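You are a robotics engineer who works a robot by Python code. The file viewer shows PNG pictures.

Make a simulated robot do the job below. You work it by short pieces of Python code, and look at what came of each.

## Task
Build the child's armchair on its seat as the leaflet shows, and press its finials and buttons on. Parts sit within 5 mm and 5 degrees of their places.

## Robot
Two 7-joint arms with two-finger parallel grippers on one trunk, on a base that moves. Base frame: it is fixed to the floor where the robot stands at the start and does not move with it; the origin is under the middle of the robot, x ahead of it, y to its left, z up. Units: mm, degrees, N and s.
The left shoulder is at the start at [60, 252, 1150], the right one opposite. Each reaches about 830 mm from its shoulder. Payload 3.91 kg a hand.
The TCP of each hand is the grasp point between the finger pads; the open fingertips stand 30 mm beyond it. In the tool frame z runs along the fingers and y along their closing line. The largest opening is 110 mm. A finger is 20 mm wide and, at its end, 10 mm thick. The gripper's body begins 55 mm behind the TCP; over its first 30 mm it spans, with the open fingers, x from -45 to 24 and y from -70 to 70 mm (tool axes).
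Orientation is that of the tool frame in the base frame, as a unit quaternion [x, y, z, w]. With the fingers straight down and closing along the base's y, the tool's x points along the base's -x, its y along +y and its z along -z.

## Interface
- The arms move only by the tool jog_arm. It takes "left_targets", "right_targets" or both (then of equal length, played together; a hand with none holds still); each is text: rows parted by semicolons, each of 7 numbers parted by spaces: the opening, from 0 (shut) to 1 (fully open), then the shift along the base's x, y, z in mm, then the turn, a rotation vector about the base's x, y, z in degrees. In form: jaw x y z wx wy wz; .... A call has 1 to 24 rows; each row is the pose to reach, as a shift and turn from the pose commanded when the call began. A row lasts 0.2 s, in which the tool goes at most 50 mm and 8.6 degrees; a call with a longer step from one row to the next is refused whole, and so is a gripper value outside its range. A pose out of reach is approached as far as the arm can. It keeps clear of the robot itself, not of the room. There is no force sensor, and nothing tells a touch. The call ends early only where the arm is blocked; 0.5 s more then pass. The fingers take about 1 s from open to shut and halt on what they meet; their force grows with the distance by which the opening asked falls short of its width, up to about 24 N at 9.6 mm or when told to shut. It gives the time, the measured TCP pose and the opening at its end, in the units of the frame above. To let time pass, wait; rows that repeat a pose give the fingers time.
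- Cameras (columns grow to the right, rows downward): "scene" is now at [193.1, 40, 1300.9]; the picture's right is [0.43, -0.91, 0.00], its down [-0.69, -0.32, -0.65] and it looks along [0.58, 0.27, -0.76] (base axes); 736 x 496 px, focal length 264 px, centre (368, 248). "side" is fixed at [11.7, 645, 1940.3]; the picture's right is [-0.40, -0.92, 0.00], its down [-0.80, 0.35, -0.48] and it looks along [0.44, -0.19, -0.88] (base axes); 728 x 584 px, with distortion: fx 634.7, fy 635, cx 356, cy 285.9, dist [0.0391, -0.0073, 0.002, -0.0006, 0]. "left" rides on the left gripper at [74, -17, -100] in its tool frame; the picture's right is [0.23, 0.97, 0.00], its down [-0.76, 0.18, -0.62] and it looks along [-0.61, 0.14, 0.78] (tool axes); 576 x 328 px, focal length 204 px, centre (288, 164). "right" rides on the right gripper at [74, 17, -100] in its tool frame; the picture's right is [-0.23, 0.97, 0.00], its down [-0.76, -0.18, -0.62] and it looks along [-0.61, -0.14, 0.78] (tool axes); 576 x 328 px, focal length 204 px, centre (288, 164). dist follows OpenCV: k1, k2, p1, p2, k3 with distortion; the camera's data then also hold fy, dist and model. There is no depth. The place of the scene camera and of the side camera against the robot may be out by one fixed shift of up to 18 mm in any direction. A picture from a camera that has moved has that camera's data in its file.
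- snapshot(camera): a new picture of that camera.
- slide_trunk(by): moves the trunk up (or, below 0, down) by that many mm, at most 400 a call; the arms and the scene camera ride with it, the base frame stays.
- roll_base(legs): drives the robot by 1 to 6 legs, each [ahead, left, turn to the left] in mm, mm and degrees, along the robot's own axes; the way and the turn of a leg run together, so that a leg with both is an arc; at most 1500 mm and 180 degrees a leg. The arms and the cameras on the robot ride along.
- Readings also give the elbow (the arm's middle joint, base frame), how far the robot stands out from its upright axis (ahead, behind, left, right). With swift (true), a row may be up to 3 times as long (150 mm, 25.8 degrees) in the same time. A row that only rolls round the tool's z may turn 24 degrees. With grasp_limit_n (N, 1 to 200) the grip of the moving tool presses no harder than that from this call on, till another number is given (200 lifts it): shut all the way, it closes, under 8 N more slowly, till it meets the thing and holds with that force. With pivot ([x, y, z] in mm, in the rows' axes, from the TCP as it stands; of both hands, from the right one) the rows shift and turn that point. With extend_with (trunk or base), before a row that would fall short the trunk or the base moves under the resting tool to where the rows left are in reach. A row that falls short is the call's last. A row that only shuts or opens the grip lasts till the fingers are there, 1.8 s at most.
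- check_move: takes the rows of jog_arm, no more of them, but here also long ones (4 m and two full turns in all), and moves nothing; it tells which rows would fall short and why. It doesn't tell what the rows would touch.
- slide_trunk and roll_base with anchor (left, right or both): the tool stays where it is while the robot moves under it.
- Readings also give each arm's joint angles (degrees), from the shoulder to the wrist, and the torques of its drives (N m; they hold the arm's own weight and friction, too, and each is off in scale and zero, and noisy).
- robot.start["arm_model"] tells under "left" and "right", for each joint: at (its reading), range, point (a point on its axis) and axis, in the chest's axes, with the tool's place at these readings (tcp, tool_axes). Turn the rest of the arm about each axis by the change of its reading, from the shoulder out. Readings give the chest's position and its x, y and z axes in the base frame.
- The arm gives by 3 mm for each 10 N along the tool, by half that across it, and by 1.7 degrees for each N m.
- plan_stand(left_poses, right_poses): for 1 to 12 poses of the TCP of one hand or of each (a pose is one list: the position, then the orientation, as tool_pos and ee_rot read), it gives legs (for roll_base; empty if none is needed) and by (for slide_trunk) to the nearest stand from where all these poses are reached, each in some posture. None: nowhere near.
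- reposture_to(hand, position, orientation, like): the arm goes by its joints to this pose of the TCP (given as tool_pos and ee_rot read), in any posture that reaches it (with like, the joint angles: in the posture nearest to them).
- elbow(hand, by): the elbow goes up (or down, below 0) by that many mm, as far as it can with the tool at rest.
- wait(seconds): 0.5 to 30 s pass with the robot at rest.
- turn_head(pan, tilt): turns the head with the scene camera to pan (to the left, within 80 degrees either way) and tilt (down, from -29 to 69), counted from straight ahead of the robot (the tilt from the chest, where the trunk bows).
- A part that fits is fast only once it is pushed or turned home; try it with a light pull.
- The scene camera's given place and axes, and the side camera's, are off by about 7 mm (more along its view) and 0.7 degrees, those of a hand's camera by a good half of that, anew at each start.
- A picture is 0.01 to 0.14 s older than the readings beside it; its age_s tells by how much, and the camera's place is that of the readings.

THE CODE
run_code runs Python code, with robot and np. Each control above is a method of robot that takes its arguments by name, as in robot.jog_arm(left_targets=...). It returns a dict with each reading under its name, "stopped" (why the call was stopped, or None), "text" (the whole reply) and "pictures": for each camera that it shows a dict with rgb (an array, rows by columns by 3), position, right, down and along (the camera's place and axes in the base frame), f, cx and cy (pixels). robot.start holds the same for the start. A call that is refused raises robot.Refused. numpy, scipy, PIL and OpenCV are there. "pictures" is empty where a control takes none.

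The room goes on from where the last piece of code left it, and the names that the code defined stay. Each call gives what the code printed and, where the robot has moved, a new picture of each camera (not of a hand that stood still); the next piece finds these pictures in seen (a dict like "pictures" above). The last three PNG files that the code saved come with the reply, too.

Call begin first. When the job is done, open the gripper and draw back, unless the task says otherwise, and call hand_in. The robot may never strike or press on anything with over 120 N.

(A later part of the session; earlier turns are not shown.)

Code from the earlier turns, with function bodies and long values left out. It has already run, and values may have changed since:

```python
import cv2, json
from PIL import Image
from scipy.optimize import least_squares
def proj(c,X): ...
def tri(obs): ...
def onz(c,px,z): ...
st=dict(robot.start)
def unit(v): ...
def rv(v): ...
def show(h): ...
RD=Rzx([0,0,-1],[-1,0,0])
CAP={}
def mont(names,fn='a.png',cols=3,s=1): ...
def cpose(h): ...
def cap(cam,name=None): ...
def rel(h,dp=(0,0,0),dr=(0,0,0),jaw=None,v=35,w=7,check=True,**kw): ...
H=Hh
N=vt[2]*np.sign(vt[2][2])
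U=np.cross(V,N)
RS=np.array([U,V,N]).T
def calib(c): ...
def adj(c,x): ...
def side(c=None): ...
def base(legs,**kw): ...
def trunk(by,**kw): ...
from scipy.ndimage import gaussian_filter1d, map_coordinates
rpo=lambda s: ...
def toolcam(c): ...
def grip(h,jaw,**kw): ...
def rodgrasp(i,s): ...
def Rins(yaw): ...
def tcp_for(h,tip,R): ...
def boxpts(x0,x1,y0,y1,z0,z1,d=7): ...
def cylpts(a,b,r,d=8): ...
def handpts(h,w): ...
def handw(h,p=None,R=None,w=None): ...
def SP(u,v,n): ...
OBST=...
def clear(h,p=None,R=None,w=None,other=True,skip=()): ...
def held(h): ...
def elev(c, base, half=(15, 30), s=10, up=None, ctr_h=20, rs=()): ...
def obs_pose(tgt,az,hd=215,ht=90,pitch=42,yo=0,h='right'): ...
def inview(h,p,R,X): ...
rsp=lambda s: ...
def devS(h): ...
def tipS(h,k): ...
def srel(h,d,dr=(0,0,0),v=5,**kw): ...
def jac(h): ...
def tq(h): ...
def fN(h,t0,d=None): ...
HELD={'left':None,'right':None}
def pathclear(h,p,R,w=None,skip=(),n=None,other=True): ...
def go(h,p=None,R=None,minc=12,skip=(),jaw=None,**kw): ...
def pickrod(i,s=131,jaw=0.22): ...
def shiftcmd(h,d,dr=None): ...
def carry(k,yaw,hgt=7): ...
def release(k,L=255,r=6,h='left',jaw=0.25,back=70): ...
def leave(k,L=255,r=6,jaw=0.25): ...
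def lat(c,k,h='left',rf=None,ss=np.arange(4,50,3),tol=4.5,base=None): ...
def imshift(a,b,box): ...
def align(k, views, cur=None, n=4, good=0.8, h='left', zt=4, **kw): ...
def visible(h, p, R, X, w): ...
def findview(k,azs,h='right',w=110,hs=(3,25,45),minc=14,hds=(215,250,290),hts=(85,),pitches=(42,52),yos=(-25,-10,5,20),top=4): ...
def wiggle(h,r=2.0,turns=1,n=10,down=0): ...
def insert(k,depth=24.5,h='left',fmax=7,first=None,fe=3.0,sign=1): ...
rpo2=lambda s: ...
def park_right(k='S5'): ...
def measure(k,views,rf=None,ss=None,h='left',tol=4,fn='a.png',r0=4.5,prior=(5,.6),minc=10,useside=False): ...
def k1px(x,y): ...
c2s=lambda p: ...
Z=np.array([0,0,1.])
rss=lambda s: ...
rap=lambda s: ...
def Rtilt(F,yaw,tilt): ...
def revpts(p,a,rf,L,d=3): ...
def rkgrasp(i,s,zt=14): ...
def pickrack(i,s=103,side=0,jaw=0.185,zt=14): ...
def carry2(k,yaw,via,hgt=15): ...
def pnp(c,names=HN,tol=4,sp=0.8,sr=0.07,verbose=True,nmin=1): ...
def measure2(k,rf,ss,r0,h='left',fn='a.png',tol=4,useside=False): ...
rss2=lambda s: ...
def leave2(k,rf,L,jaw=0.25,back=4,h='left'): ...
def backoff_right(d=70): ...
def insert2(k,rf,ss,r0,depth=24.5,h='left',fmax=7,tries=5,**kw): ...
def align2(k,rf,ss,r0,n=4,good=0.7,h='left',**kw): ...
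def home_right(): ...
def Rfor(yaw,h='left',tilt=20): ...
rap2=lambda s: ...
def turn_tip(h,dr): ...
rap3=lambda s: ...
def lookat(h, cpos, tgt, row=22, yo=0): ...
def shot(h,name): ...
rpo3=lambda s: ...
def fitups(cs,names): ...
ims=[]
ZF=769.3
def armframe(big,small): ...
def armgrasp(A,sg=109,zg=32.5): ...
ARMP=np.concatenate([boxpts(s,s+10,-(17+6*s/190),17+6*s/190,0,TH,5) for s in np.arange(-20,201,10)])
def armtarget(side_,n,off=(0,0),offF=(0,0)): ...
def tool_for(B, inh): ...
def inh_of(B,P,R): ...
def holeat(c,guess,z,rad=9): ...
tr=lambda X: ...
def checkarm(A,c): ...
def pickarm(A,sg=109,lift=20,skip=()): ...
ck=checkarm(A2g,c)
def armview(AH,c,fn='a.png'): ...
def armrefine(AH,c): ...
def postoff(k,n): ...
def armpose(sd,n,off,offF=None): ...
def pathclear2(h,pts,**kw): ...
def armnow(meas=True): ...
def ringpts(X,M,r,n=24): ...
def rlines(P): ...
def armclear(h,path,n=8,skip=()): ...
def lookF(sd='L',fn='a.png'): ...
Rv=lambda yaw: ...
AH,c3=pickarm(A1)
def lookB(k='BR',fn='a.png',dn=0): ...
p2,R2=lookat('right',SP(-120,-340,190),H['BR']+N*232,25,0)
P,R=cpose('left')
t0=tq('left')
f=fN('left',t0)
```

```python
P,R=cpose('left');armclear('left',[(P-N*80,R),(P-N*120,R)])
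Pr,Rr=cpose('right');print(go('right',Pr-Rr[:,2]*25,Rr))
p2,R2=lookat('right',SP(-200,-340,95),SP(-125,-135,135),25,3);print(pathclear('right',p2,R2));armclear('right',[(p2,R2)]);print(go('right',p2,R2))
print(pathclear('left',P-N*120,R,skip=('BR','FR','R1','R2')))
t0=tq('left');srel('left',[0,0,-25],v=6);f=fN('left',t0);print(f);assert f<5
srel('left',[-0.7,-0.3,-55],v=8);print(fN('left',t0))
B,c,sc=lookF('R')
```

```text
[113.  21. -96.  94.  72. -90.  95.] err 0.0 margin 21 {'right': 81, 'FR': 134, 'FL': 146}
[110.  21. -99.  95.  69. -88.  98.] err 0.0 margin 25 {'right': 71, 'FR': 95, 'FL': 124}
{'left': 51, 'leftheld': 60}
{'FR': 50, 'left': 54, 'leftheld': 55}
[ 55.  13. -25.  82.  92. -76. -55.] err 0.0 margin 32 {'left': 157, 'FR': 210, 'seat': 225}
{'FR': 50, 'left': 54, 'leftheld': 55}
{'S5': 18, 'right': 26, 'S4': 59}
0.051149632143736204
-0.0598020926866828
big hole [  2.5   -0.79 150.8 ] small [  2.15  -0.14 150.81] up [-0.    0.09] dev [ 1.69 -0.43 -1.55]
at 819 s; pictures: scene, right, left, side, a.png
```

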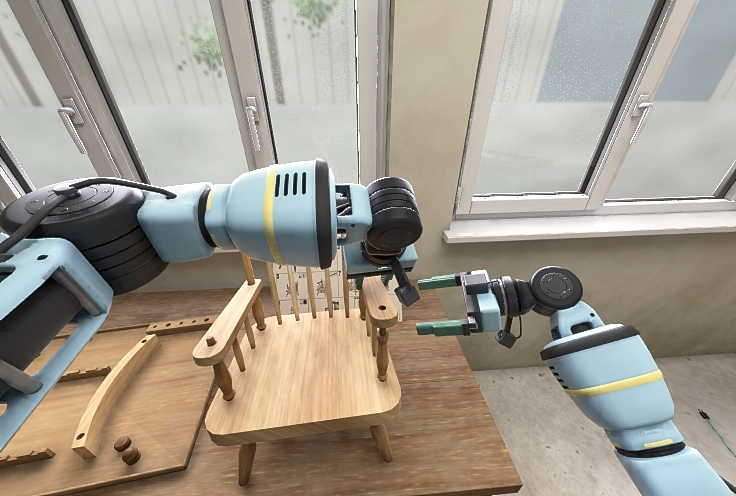

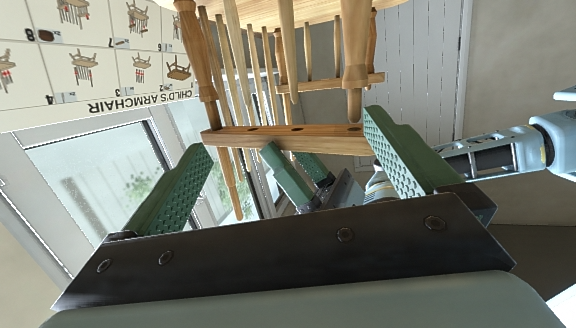

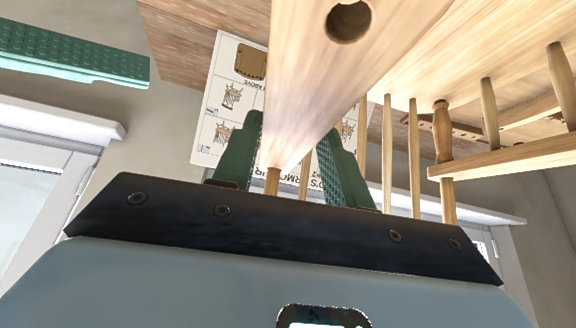

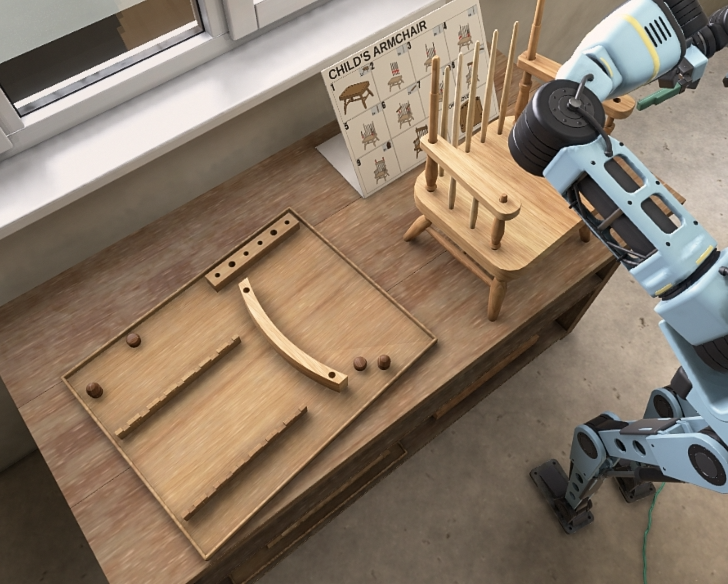

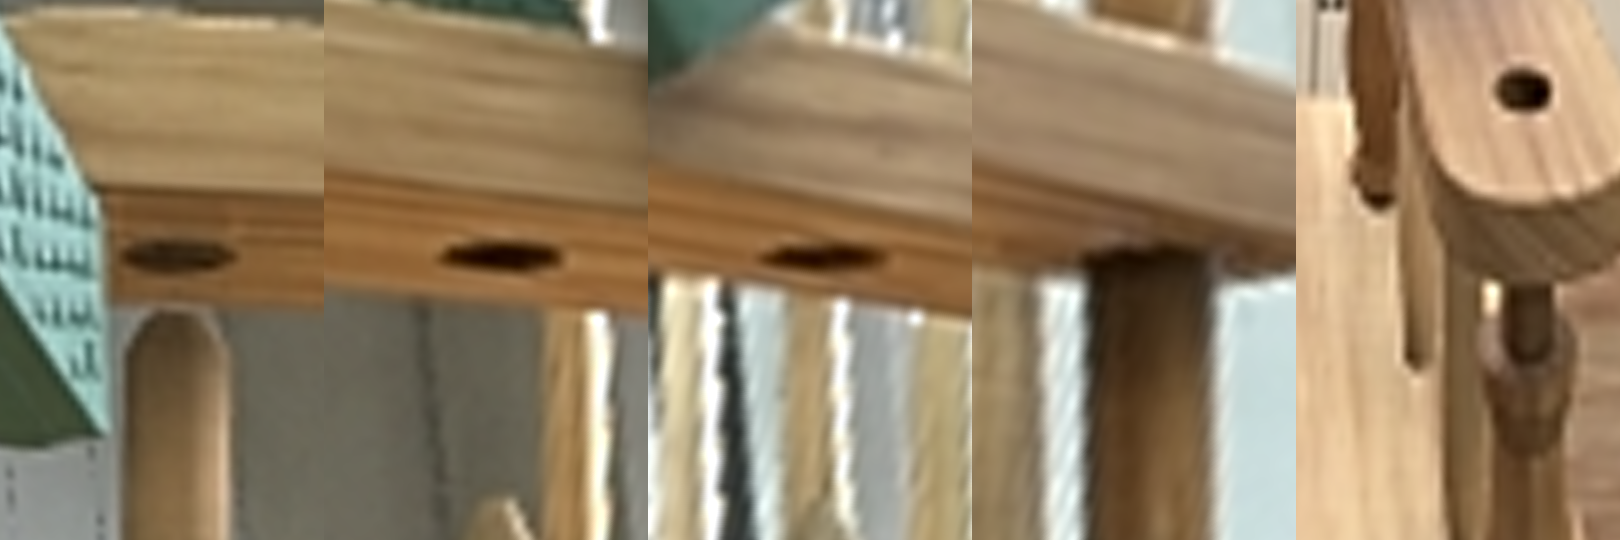

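```python
srel('left',[0,-0.6,-3],[0,0,0.3],v=4);t0=tq('left')
for d in (8,14,7,4,2,2,1.5):
    srel('left',[0,0,-d],v=3);f=fN('left',t0);print(f,devS('left')[0])
    if f>5: break
B,c,sc=lookF('R')
```

```text
-0.33849975830124 [0.13 0.39 0.94]
-0.3392909686093303 [0.25 0.07 0.87]
-0.3998210516651854 [ 0.1   1.85 -0.49]
-0.16086412375708284 [1.1  0.28 0.4 ]
0.09638232344830004 [-0.45  1.76  0.43]
2.7913599031360157 [ 0.75 -0.3  -0.06]
6.070077165010353 [ 0.45 -0.31  1.31]
big hole [  0.26  -1.15 112.51] small [  0.04  -2.05 112.53] up [-0.    0.12] dev [ 0.45 -0.31  1.31]
at 825 s; pictures: scene, left, side, a.png
```

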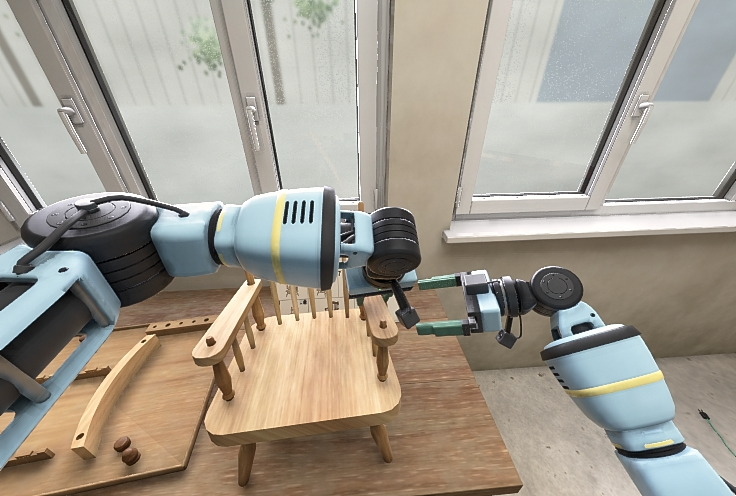

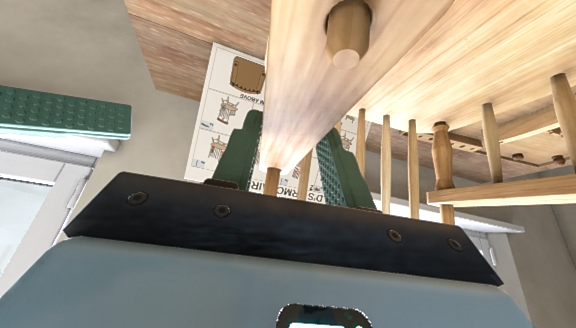

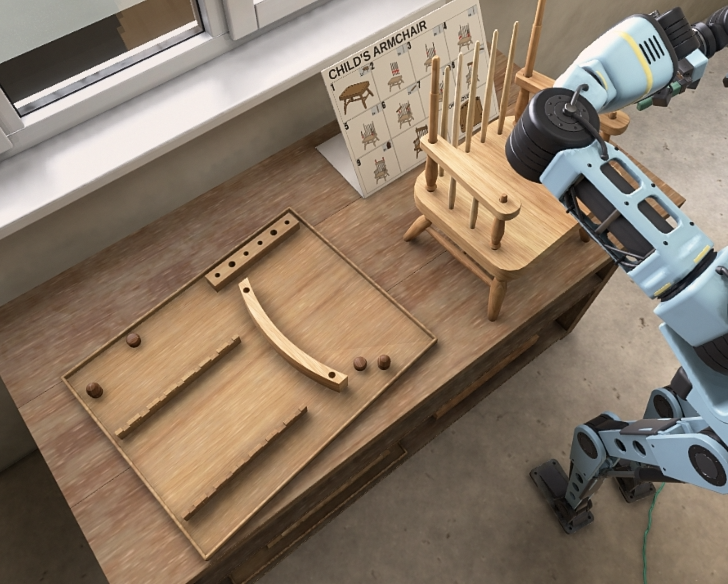

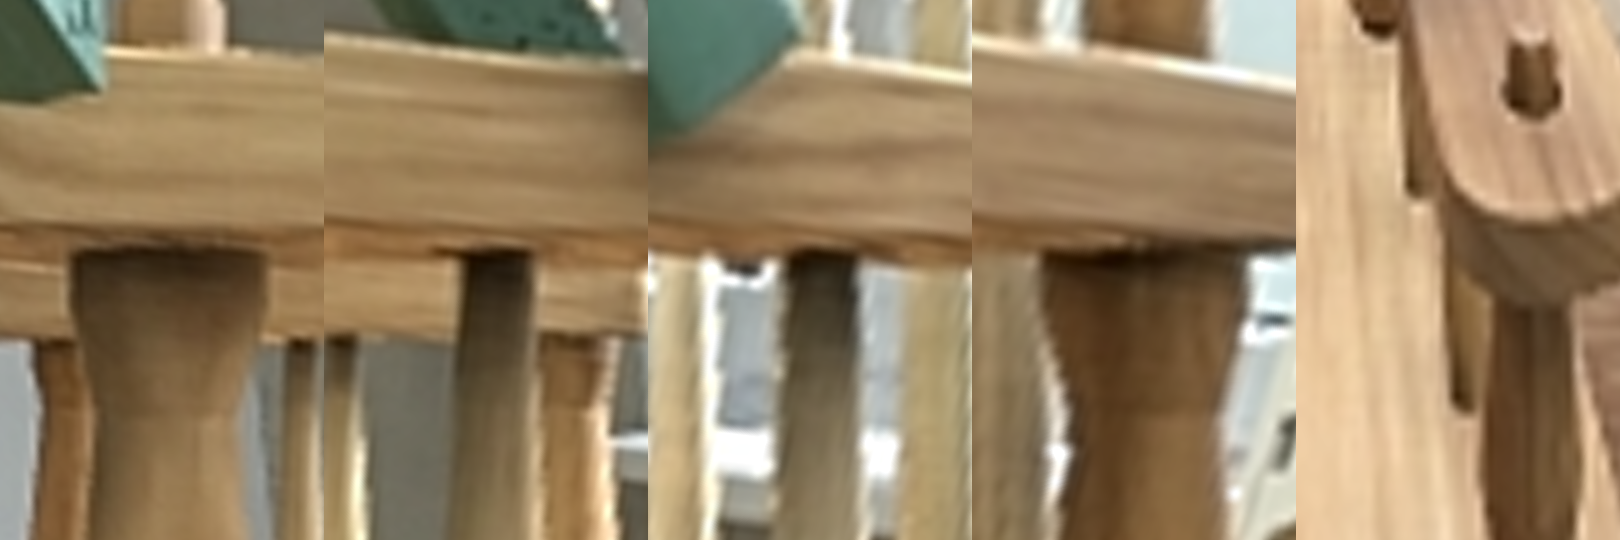

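```python
srel('left',[0,0,1.5],v=3);grip('left',0.6);HELD['left']=None
AR=armtarget('R',113,(0.7,0),(0,-1));OBST['AR']=ARMP@AR[1].T+AR[0]
P,R=cpose('left');srel('left',[0,0,30],v=8);print(go('left',P+N*150-U*40,R,minc=8))
c=calib(cap('right','ar4'));im=cv2.rotate(c['rgb'],cv2.ROTATE_180);Image.fromarray(im[130:328,170:450]).resize((1120,792),Image.BICUBIC).save('a.png')
Pr,Rr=cpose('right');print(go('right',Pr-Rr[:,2]*60+N*30))
print(list(CAP.keys()))
import os;print([f for f in os.listdir('.') if f.endswith('.png')])
```

```text
width 65.7 None []
{'AR': 39, 'R1': 54, 'right': 56}
{'AR': 48, 'FR': 70}
['r1', 'r2', 'r3', 'r4', 'r5', 'r6', 'r7', 'r8', 'r9', 'l1', 'l2', 'l3', 'l4', 'l5', 'l6', 'lt0', 'side0', 'scene0', 'l7', 'l8', 'l9', 'l10', 'l11', 'l12', 'l13', 'l14', 'l15', 'hFL', 'hFL2', 't1', 't2', 't3', 't4', 't5', 't6', 'side1', 'p1', 'p2', 'p3', 'p4', 'o1', 'o1l', 'oA', 'oB', 's5L', 's5B', 'k1', 'k2', 'a1', 'a2', 'u0', 'ur0', 'ur1', 'ul0', 'a3', 'a4', 'ar1', 'ar2', 'ar3', 'ar4']
['a.png', 'c.png', 'b.png']
at 830 s; pictures: scene, right, left, side, a.png
```

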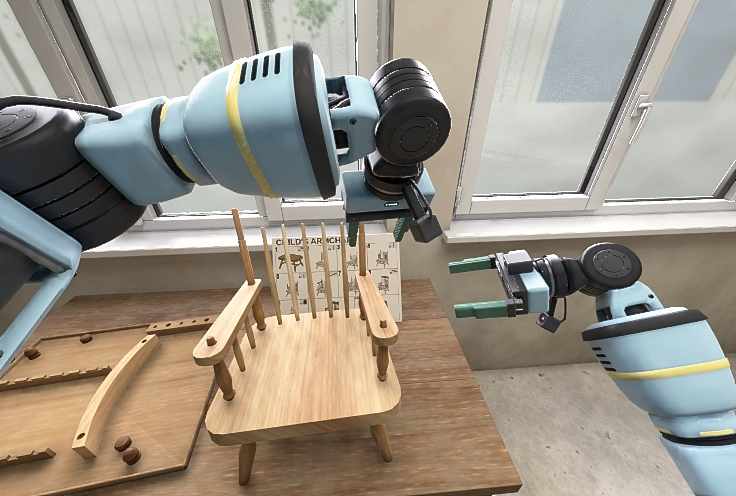

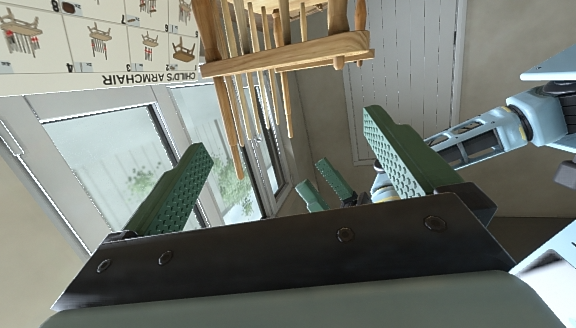

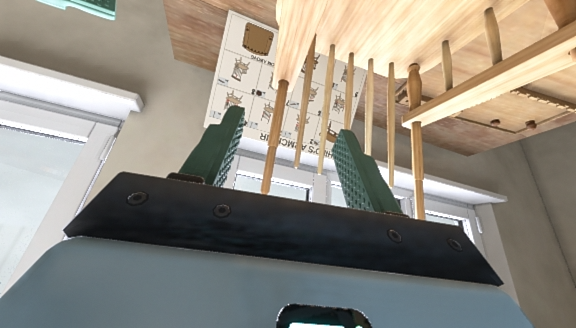

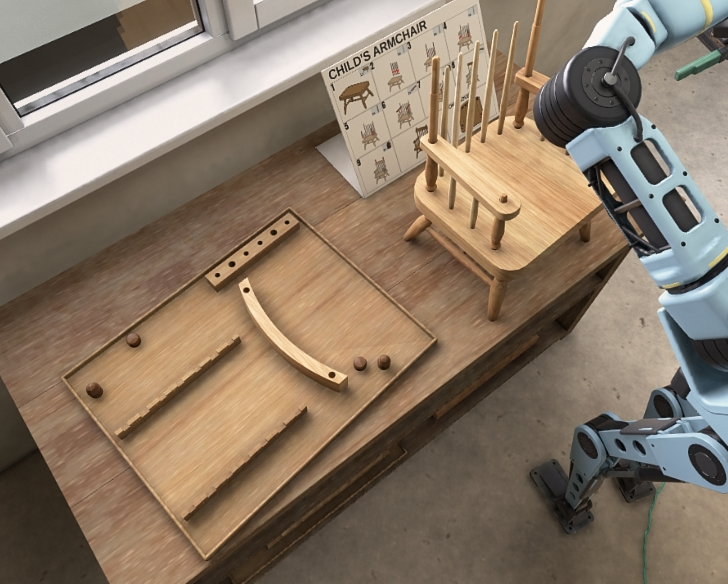

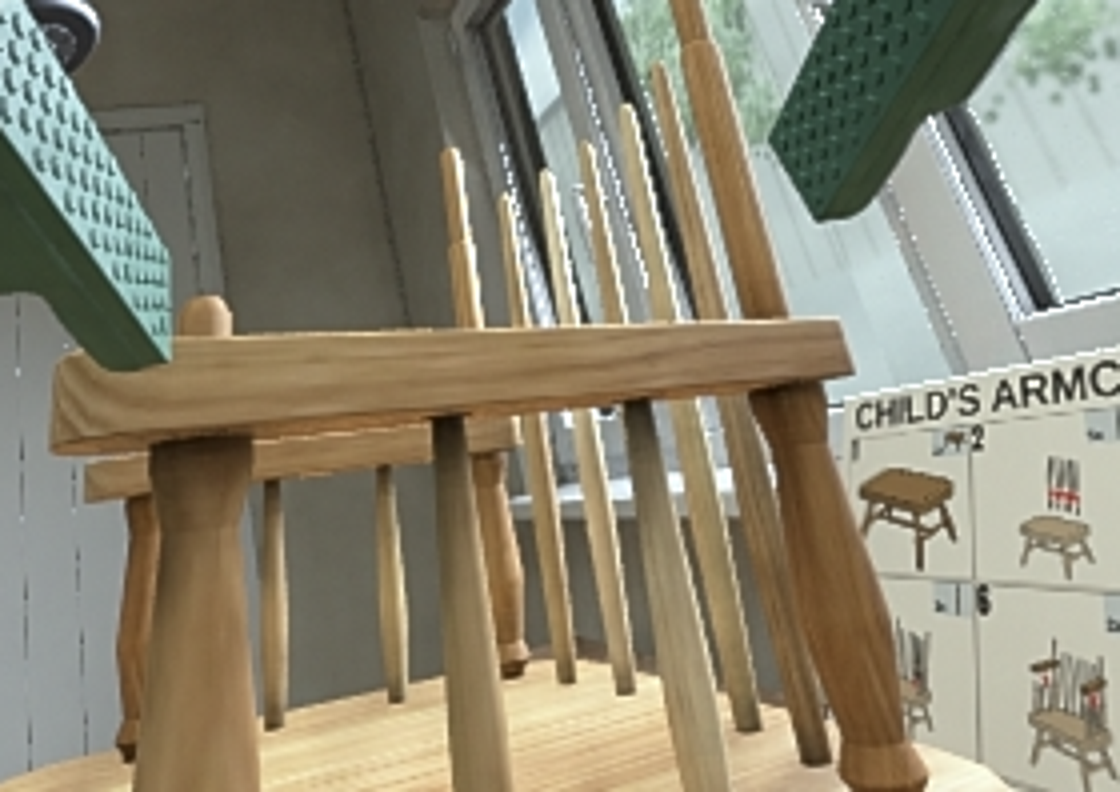

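```python
s=side()
for px in((360,363),(384,362),(133,340),(94,389)): print(px,onz(s,px,ZF+12).round())
print(go('right',[520,-600,1150],rv([0,0,40])@rv([0,-30,0])@RD))
print(go('left',[540,50,1260],rv([0,0,10])@rv([0,-15,0])@RD))
P,R=cpose('left');print(pathclear('left',P+[-60,340,0],R));Pr,Rr=cpose('right');print(pathclear('right',Pr+[-60,340,0],Rr))
base([[-65,340,0]]);show('left');show('right')
```

```text
(360, 363) [436. 456. 781.]
(384, 362) [419. 412. 781.]
(133, 340) [660. 845. 781.]
(94, 389) [590. 936. 781.]
{}
{}
{}
{}
None [] [40.3, 183.0, -0.1] [38.2, 181.8, 1249.1] [479.0, 280.0, 532.0, 639.0]
left p [ 471.8  389.4 1257.7] z [ 0.26  0.05 -0.97] x [-0.95 -0.17 -0.26] w 65.7 q [122.4, 44.5, -81.3, 109.8, 97.9, -103.1, 76.2] el [297.1, 645.7, 1345.6]
right p [ 457.6 -261.2 1149.6] z [ 0.39  0.32 -0.86] x [-0.65 -0.56 -0.5 ] w 110.1 q [34.8, 70.6, 3.3, 109.4, 90.5, -93.0, -17.4] el [129.3, -384.3, 1158.4]
at 838 s; pictures: scene, right, left, side
```

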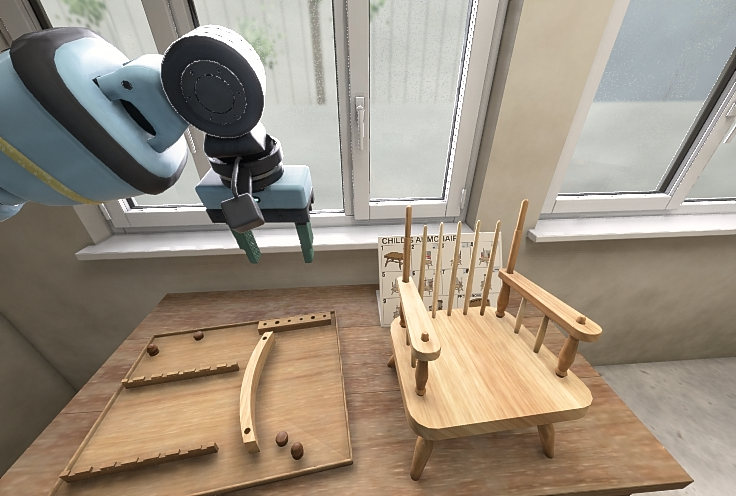

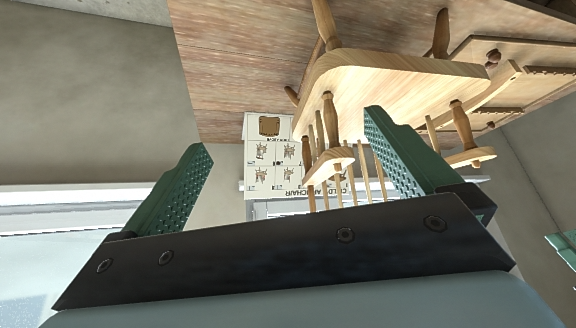

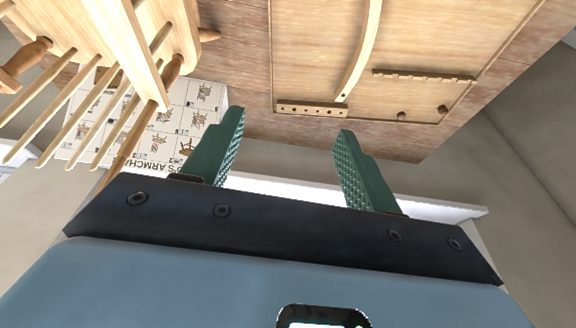

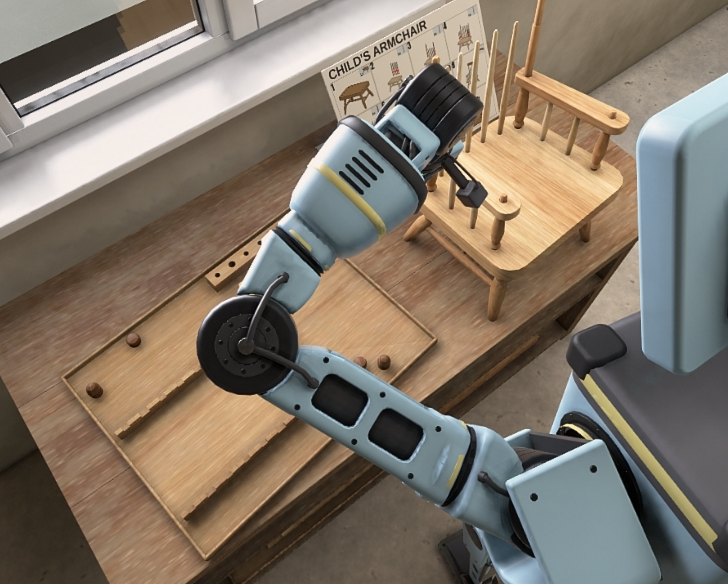

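```python
print(go('left',[470,440,1000],Rv(10),jaw=1.0))
trunk(-50)
print(go('left',[450,445,860],rv([0,0,10])@rv([0,-10,0])@RD));cb1=calib(cap('left','b1'));show('left')
print(go('left',[440,440,835],rv([0,0,-15])@rv([0,-40,0])@RD));cb2=calib(cap('left','b2'));show('left')
ims=[]
for c in(cb1,cb2):
    for X in([436,456,ZF],[419,412,ZF]): ims.append(elev(c,np.array(X,float),(22,30),9,Z,18))
mont(ims,cols=4)
```

```text
{}
None [] [69.9, 183.2, 1196.9] [[0.9338, -0.0017, -0.3578], [0.0018, 1.0, -0.0001], [0.3578, -0.0006, 0.9338]] [-448.0, 66.0]
{'crest': 13}
left p [447.6 441.5 861. ] z [ 0.17  0.03 -0.99] x [-0.97 -0.17 -0.17] w 110.0 q [66.5, 55.8, -65.2, 123.4, 53.7, -88.6, 71.9] el [247.5, 691.7, 1050.7]
Traceback (most recent call last):
  File "code144", line 4, in <module>
    print(go('left',[440,440,835],rv([0,0,-15])@rv([0,-40,0])@RD));cb2=calib(cap('left','b2'));show('left')
          ~~^^^^^^^^^^^^^^^^^^^^^^^^^^^^^^^^^^^^^^^^^^^^^^^^^^^^^
  File "code44", line 21, in go
    if cl and min(cl.values())<minc: raise RuntimeError('clearance %s'%cl)
                                     ^^^^^^^^^^^^^^^^^^^^^^^^^^^^^^^^^^^^^
RuntimeError: clearance {'crest': 11}
at 843 s; pictures: scene, right, left, side
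```

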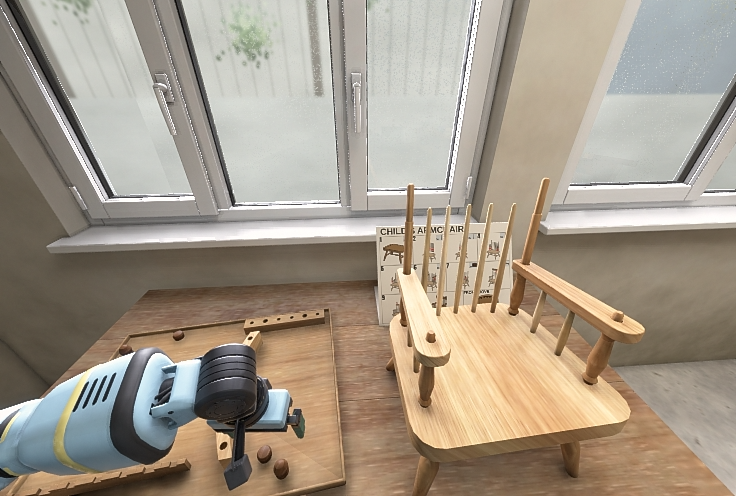

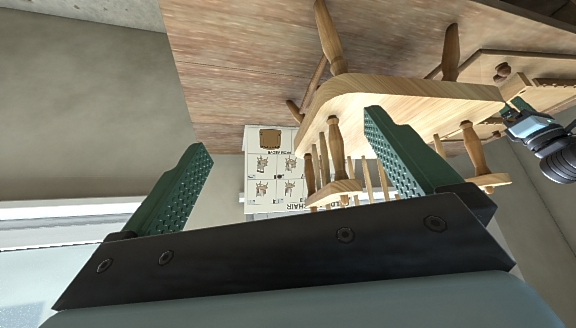

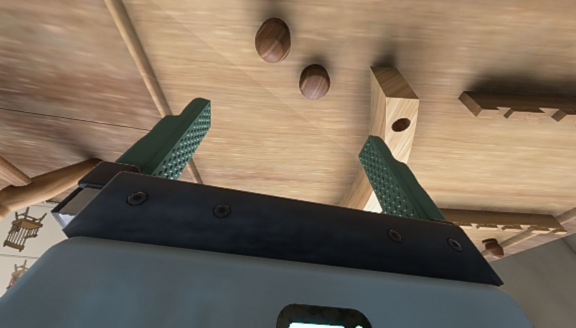

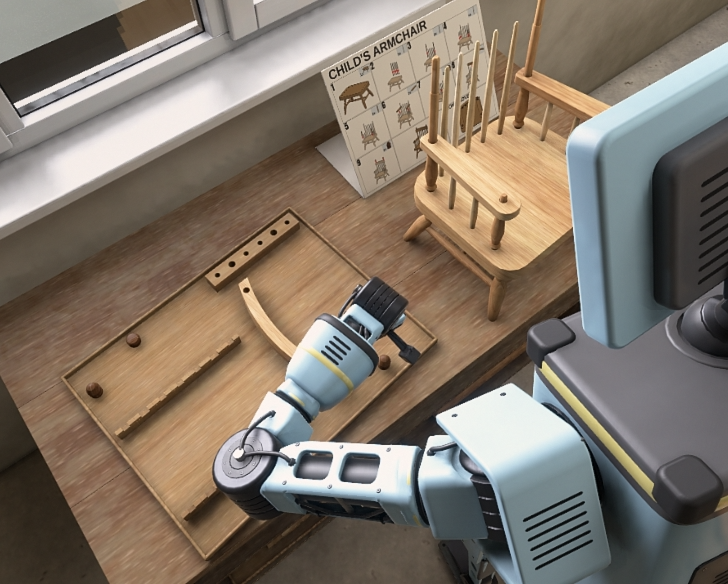

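```python
def darkblob(c,X,rad):
    px=proj(c,X);return px
bx,_=tri([(cb1,(314.3,81.5)),(c3,(203,132)),(side(),(360,363))]);print(bx,_)
fx,_=tri([(cb1,(273,39.5)),(side(),(384,362))]);print(fx,_)
ims=[elev(c3,np.r_[bx[:2],ZF],(22,30),9,Z,18),elev(cb1,np.r_[bx[:2],ZF],(22,30),9,Z,18),elev(cb1,np.r_[fx[:2],ZF],(22,30),9,Z,18)]
# other old views with a low angle
for nm,c in CAP.items():
    if c['cam'] in('left','right'):
        c=calib(c)
        for lab,X in(('b',bx),('f',fx),('b2',np.array([660,845,781.])),('f2',np.array([590,936,785.]))):
            d=X-c['position'];px=proj(c,X)
            if d@c['along']>0 and 5<px[0]<570 and 5<px[1]<180 and np.linalg.norm(d)<400: print(nm,lab,px.round(),int(np.linalg.norm(d)),int(np.degrees(np.arcsin(-d[2]/np.linalg.norm(d)))))
mont(ims,cols=3)
```

```text
[438.5  455.48 773.33] [0.69, 0.48, 1.05]
[420.04 411.71 778.99] [0.08, 0.08]
t1 b [348.   7.] 344 76
t6 b [279.  75.] 296 74
t6 f [247.  53.] 289 75
Traceback (most recent call last):
  File "code145", line 8, in <module>
    if c['cam'] in('left','right'):
       ~^^^^^^^
KeyError: 'cam'
at 843 s; pictures: none, as the robot has not moved
```

```python
mont(ims,cols=3)
for nm,c in CAP.items():
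    if c.get('cam') in('left','right'):
        c=calib(c)
        for lab,X in(('b',bx),('f',fx),('b2',np.array([660,845,781.])),('f2',np.array([590,936,785.]))):
            d=X-c['position'];px=proj(c,X)
            if d@c['along']>0 and 5<px[0]<570 and 5<px[1]<180 and np.linalg.norm(d)<400: print(nm,lab,px.round(),int(np.linalg.norm(d)),int(np.degrees(np.arcsin(-d[2]/np.linalg.norm(d)))))
```

```text
t1 b [348.   7.] 344 76
t6 b [279.  75.] 296 74
t6 f [247.  53.] 289 75
k2 b2 [517.  38.] 351 39
a2 b [351.  34.] 287 72
a3 b [334.   9.] 289 79
b1 b [313.  82.] 193 63
b1 f [273.  39.] 175 72
at 843 s; pictures: a.png
```

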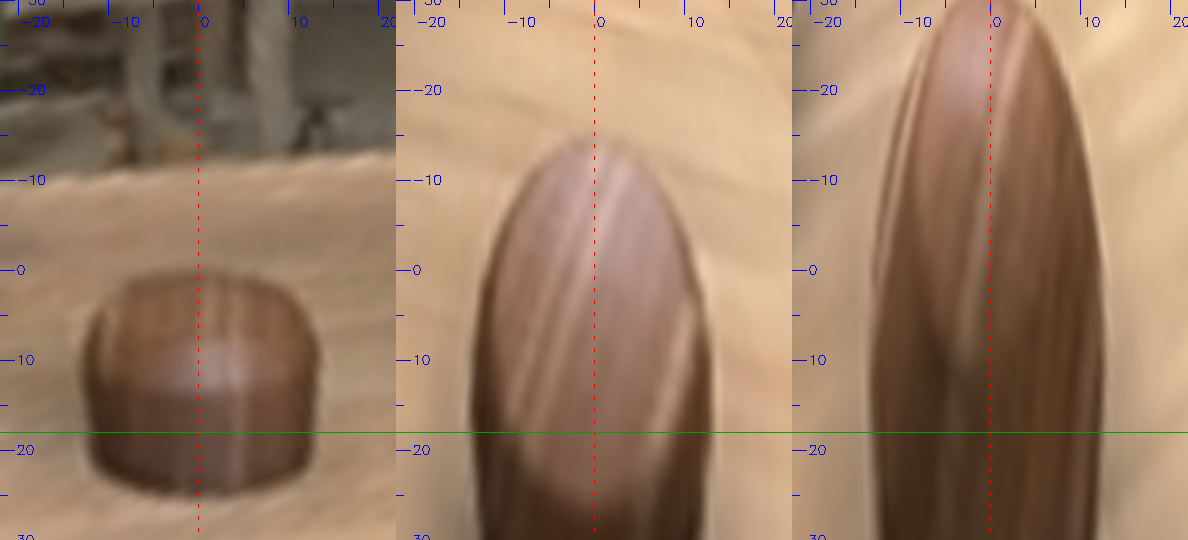

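```python
from scipy.spatial import ConvexHull
from scipy.ndimage import map_coordinates
def knobpts(p,a,prof,n=48):
    e1=unit(np.cross(a,[.31,.57,.12]));e2=np.cross(a,e1);an=np.linspace(0,2*np.pi,n,endpoint=False);ring=np.cos(an)[:,None]*e1+np.sin(an)[:,None]*e2
    return np.concatenate([p+a*s+r*ring for s,r in prof])
ANG=np.linspace(0,2*np.pi,48,endpoint=False);DIRS=np.c_[np.cos(ANG),np.sin(ANG)]
def silh(c,p,a,prof):
    q=proj(c,knobpts(p,a,prof));h=q[ConvexHull(q).vertices];h2=np.roll(h,-1,0);L=np.linalg.norm(h2-h,axis=1);cs=np.r_[0,np.cumsum(L)]
    t=np.linspace(0,cs[-1],48,endpoint=False);i=np.searchsorted(cs,t,'right')-1;P=h[i]+(h2-h)[i]*((t-cs[i])/L[i])[:,None];d=(h2-h)[i]/L[i][:,None]
    return P,np.c_[d[:,1],-d[:,0]]
def siledges(c,p,a,prof,tol=3,minst=5):
    P,Nn=silh(c,p,a,prof);w=np.arange(-tol,tol+.01,.1);G=P[:,None]+w[None,:,None]*Nn[:,None]
    I=np.stack([map_coordinates(c['rgb'][...,k].astype(float),[G[...,1],G[...,0]],order=1,mode='nearest') for k in range(3)],-1)
    g=gaussian_filter1d(I,5,axis=1,order=1,mode='nearest')*10;g=np.linalg.norm(g,axis=2)/1.7*np.exp(-(w/tol)**2*.5);j=g.argmax(1);stg=g.max(1)
    fing=(I[:,-1,1]>I[:,-1,0]+4)&(I[:,0,1]>I[:,0,0]+4)
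    ok=(j>1)&(j<len(w)-2)&(stg>minst)&~fing
    return (P+w[j][:,None]*Nn)[ok],Nn[ok]
def knobfit(cs,p,a,proff,x0=(),free=(1,1,0),it=3,tol=3.5,ax=None,pr=3):
    ax=np.eye(3) if ax is None else ax;B=ax[:,np.array(free,bool)];k=B.shape[1];x=np.r_[np.zeros(k),x0];xi=x.copy()
    for i in range(it):
        ob=[siledges(c,p+B@x[:k],a,proff(x[k:]),tol if i==0 else 2) for c in cs]
        def f(x):
            out=[]
            for c,(E,Nn) in zip(cs,ob):
                q=proj(c,knobpts(p+B@x[:k],a,proff(x[k:])));out.append((q@Nn.T).max(0)-(E*Nn).sum(1))
            return np.r_[np.concatenate(out)/.3,(x-xi)/pr]
        s=least_squares(f,x,loss='cauchy',diff_step=None);x=s.x
    print('  knob n',[len(o[0]) for o in ob],'mad px %.2f'%(np.median(np.abs(s.fun[:-len(x)]))*.3),'x',x)
    return p+B@x[:k],x[k:]
def knobshow(cs,p,a,prof,fn='a.png',hw=30,s=6):
    ims=[]
    for c in cs:
        P,_=silh(c,p,a,prof);m=P.mean(0);x0,y0=int(max(0,m[0]-hw)),int(max(0,m[1]-hw))
        im=cv2.resize(c['rgb'][y0:y0+2*hw,x0:x0+2*hw],None,fx=s,fy=s,interpolation=cv2.INTER_CUBIC)
        for q in P: cv2.circle(im,tuple(np.round((q-[x0,y0]+.5)*s-.5).astype(int).tolist()),1,(0,255,0),-1)
        ims.append(im)
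    if fn: mont(ims,fn,4)
    return ims
bprof=lambda x:[(0,x[0]),(x[2],x[1]),(x[2]+(x[3]-x[2])*.6,x[4]),(x[3],x[5])]
sd=side();cs=[cb1,c3,calib(CAP['t6']),sd]
PB1,xb=knobfit(cs,np.array([438.5,455.5,766]),Z,bprof,[12.2,13,11,19,11,6],free=(1,1,1));print(PB1)
ims=knobshow(cs,PB1,Z,bprof(xb),None)
fprof=lambda x:[(0,x[0]),(x[2],x[1]),(x[2]+(x[3]-x[2])*.5,x[4]),(x[3],x[5])]
scn=cap('scene')
cs=[cb1,calib(CAP['t6']),sd]
PF1,xf=knobfit(cs,np.array([420,411.7,PB1[2]]),Z,fprof,[10,13,13,30,10.5,3],free=(1,1,0));print(PF1)
ims+=knobshow(cs,PF1,Z,fprof(xf),None);mont(ims,cols=4)
```

```text
knob n [48, 48, 48, 0] mad px 0.11 x [-0.11  0.26  1.03 12.5  13.19 12.2  17.67 11.61  8.54]
[438.39 455.76 767.03]
  knob n [48, 48, 48] mad px 0.11 x [ 1.41  0.45 12.23 12.92 14.04 22.52 12.67  3.  ]
[421.41 412.15 767.03]
at 843 s; pictures: a.png
```

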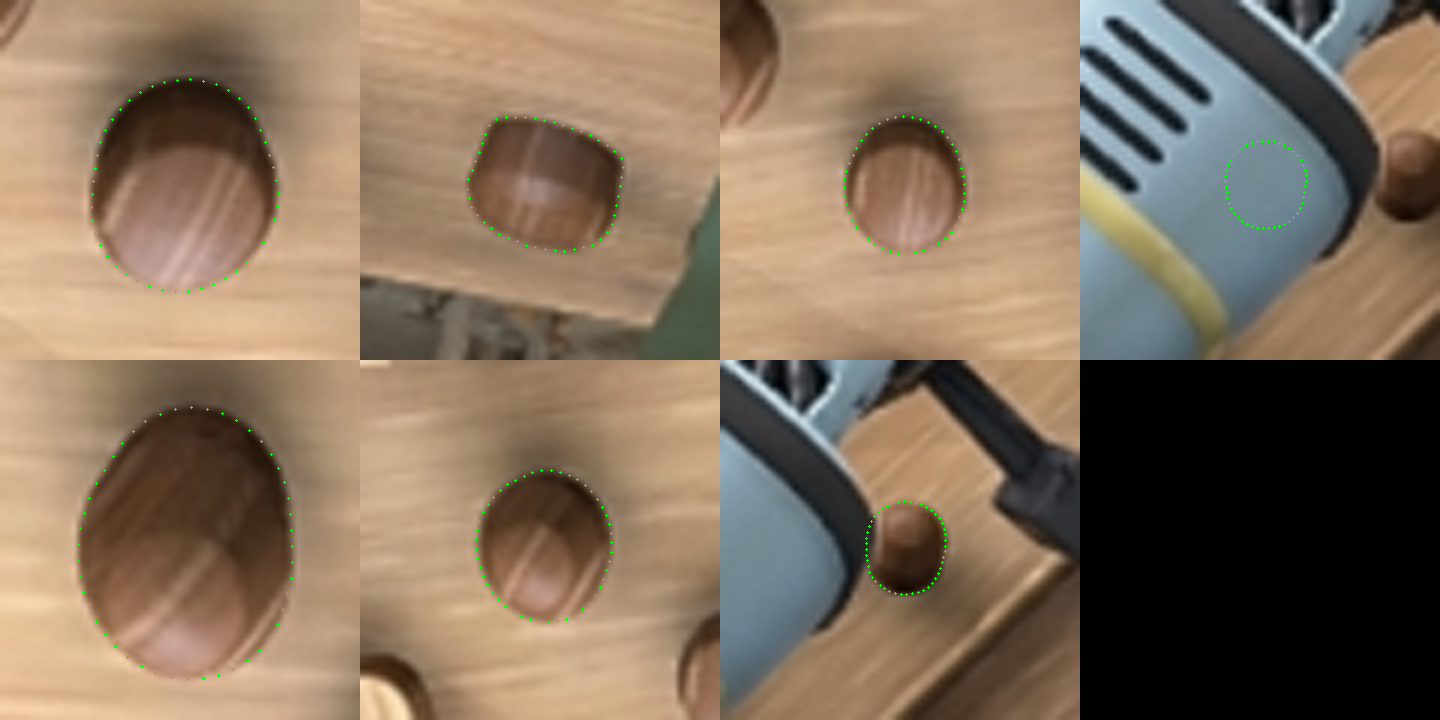

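```python
BP=bprof(xb);ZF2=767.0
OBST['fin1']=knobpts(PF1,Z,[(0,12),(8,13),(16,13),(24,10),(30,4)],12)
def pickknob(Pk,prof,R,hg,jaw=0.42,hover=45,skip=()):
    # hg: TCP offset from the knob's base (world vector)
    g=Pk+hg;zt=R[:,2]
    print(go('left',g+Z*hover,R,jaw=jaw,skip=skip,minc=8));c0=calib(cap('left'));d0=c0['P']-cpose('left')[0]
    P0,_=knobfit([c0],Pk,Z,lambda x:prof);assert np.linalg.norm(P0-Pk)<4,'not where expected'
    print(go('left',P0+hg+Z*18-d0*.6,R,v=10,skip=skip,minc=6));c1=calib(cap('left'));t0=tq('left')
    P1,_=knobfit([c1],P0,Z,lambda x:prof);e=P1+hg+Z*18-c1['P'];print('err',e);assert np.linalg.norm(e)<4
    rel('left',[e[0],e[1],-13],v=5);c2=calib(cap('left'));f=fN('left',t0,Z);assert f<4,'touch %.1f'%f
    P2,_=knobfit([c2],P1,Z,lambda x:prof);e=P2+hg-c2['P'];print('err',e)
    rel('left',[e[0]*.8,e[1]*.8,max(e[2],-6)],v=4);c3=calib(cap('left'));f=fN('left',t0,Z);print('f',f,'z',c3['P'][2]-g[2])
    P3,_=knobfit([c3],P2,Z,lambda x:prof)
    return P3,c3
Rg=Rv(35)
P3,ck=pickknob(PB1,BP,Rg,np.array([0,0,33.]))
print((P3-ck['P'])@ck['R']);knobshow([ck],P3,Z,BP,hw=50)
```

```text
Traceback (most recent call last):
  File "code148", line 16, in <module>
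    P3,ck=pickknob(PB1,BP,Rg,np.array([0,0,33.]))
          ~~~~~~~~^^^^^^^^^^^^^^^^^^^^^^^^^^^^^^^
  File "code148", line 6, in pickknob
    print(go('left',g+Z*hover,R,jaw=jaw,skip=skip,minc=8));c0=calib(cap('left'));d0=c0['P']-cpose('left')[0]
          ~~^^^^^^^^^^^^^^^^^^^^^^^^^^^^^^^^^^^^^^^^^^^^^
  File "code44", line 21, in go
    if cl and min(cl.values())<minc: raise RuntimeError('clearance %s'%cl)
                                     ^^^^^^^^^^^^^^^^^^^^^^^^^^^^^^^^^^^^^
RuntimeError: clearance {'crest': 2, 'fin1': 39}
at 843 s; pictures: none, as the robot has not moved
```

```python
grip('left',0.42)
P3,ck=pickknob(PB1,BP,Rg,np.array([0,0,33.]))
print((P3-ck['P'])@ck['R']);_=knobshow([ck],P3,Z,BP,hw=50)
```

```text
width 46.2 None []
{'crest': 13, 'fin1': 30}
  knob n [47] mad px 0.09 x [-0.18 -0.1 ]
{'crest': 8, 'fin1': 18}
  knob n [48] mad px 0.10 x [0.29 0.1 ]
err [0.24 1.36 0.61]
  knob n [48] mad px 0.10 x [-0.58 -0.01]
err [-1.41 -0.67 -4.9 ]
f -1.5233260925935614 z -0.5586178423181991
  knob n [48] mad px 0.11 x [0.74 0.25]
[-0.04 -0.65 32.44]
at 848 s; pictures: scene, left, side
```

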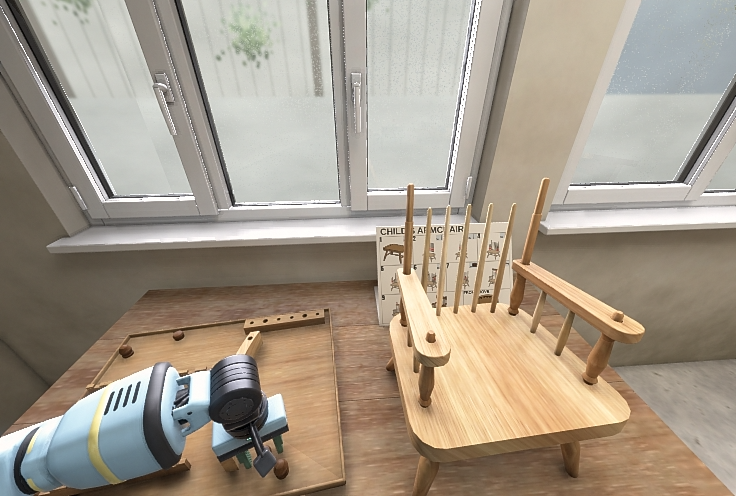

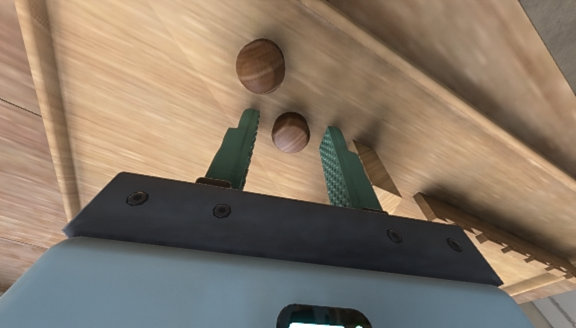

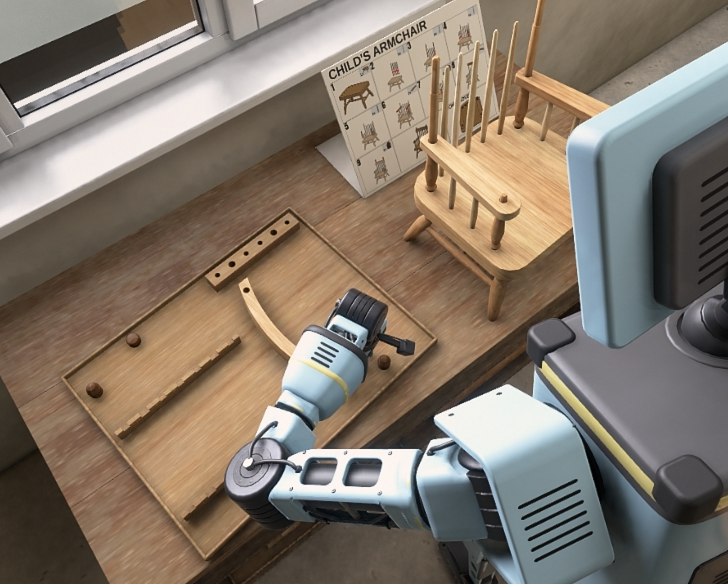

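```python
def closeknob(P3,ck,prof,lift=25):
    o=(P3-ck['P'])@ck['R'];a=Z@ck['R']
    grip('left',0);c1=cap('left');o1,_=knobfit([toolcam(c1)],o*[1,0,1],a,lambda x:prof,ax=np.array([unit(np.cross([0,1,0],a)),[0,1,0],a]).T)
    rel('left',[0,0,lift],v=6);c2=cap('left');o2,_=knobfit([toolcam(c2)],o1,a,lambda x:prof,ax=np.array([unit(np.cross([0,1,0],a)),[0,1,0],a]).T)
    print('in hand',o,o1,o2,a,'width',st['left_width'])
    mont(knobshow([toolcam(c1),toolcam(c2)],o2,a,prof,None,hw=45,s=7),cols=2)
    HELD['left']=knobpts(o2,a,prof,12);return o2,a
KH=closeknob(P3,ck,BP)
```

```text
width 24.6 None []
  knob n [46] mad px 0.21 x [ 0.22 -0.25]
  knob n [46] mad px 0.18 x [0.03 0.03]
in hand [-0.04 -0.65 32.44] [-0.26 -0.25 32.44] [-0.29 -0.21 32.44] [ 0. -0. -1.] width 24.6
at 850 s; pictures: scene, left, side, a.png
```

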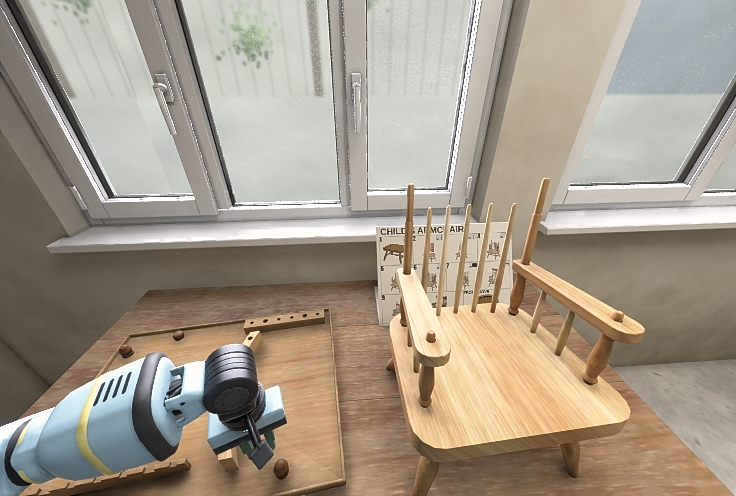

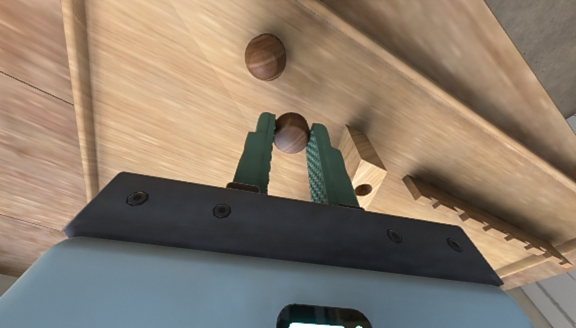

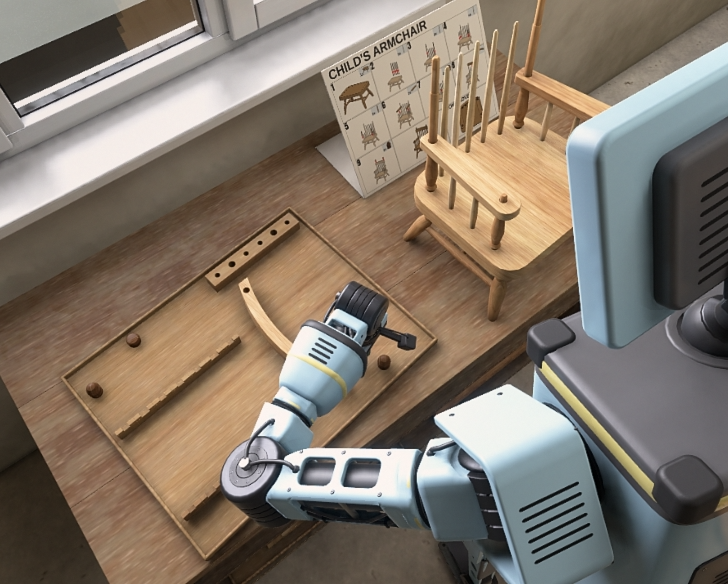

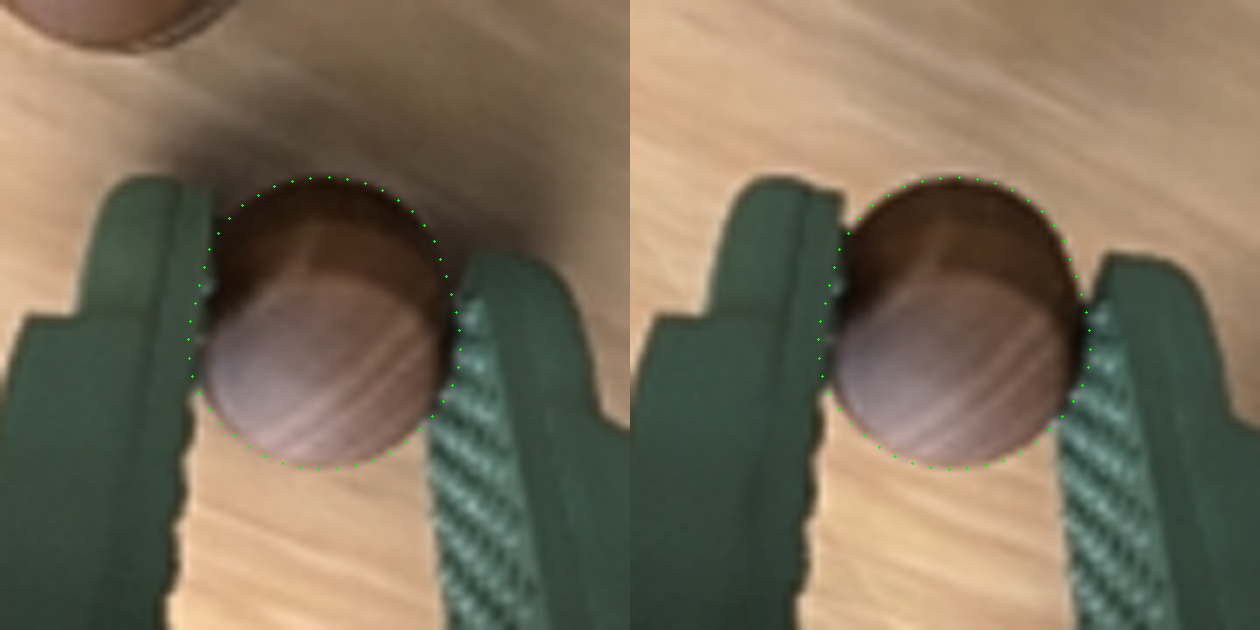

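```python
def knobpose(k,n,yaw,off=(0,0),KH_=None):
    o,a=KH_ or KH
    # tool orientation that puts the knob axis on N, with the tool's x toward the front turned by yaw about N
    fr=rv(N*yaw)@(-U);xt=unit(np.array([1.,0,0])-a*a[0]);At=np.array([xt,np.cross(a,xt),a]).T;Aw=np.array([fr,np.cross(N,fr),N]).T
    R=Aw@At.T;return H[k]+N*n+RS@np.r_[off,0]-R@o,R
print(go('left',[450,440,960]));trunk(50)
Pt,Rt=knobpose('FL',175,0,(0,-0.5));print(Pt,Rt[:,2])
pth=[([480,400,1170],Rt),(Pt+N*15,Rt),(Pt,Rt),(Pt-N*50,Rt)]
print(pathclear2('left',pth));armclear('left',pth)
```

```text
{'crest': 26, 'fin1': 33}
None [] [38.4, 182.8, 1249.3] [[0.981, -0.0018, -0.1938], [0.0018, 1.0, 0.0], [0.1938, -0.0004, 0.981]] [-498.0, 16.0]
[ 501.38  177.7  1164.68] [-0.1  -0.03 -0.99]
[{}, {'FL': 46, 'AL': 61, 'L1': 81}, {'FL': 32, 'AL': 46, 'L1': 69}, {'AL': 0, 'FL': 2, 'L1': 44}]
[  96.   41.  -63.  100.   97. -115.   79.] err 0.0 margin 0 {'AL': 208, 'FL': 216, 'BL': 218}
[ 102.    6.  -70.   76.   93. -111.   89.] err 0.0 margin 1 {'BL': 141, 'FL': 185, 'S1': 185}
[ 101.    7.  -70.   78.   92. -109.   89.] err 0.0 margin 5 {'BL': 135, 'FL': 173, 'S1': 176}
[  96.    8.  -73.   81.   89. -105.   90.] err 0.0 margin 6 {'BL': 117, 'FL': 130, 'AL': 140}
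at 853 s; pictures: scene, right, left, side
```

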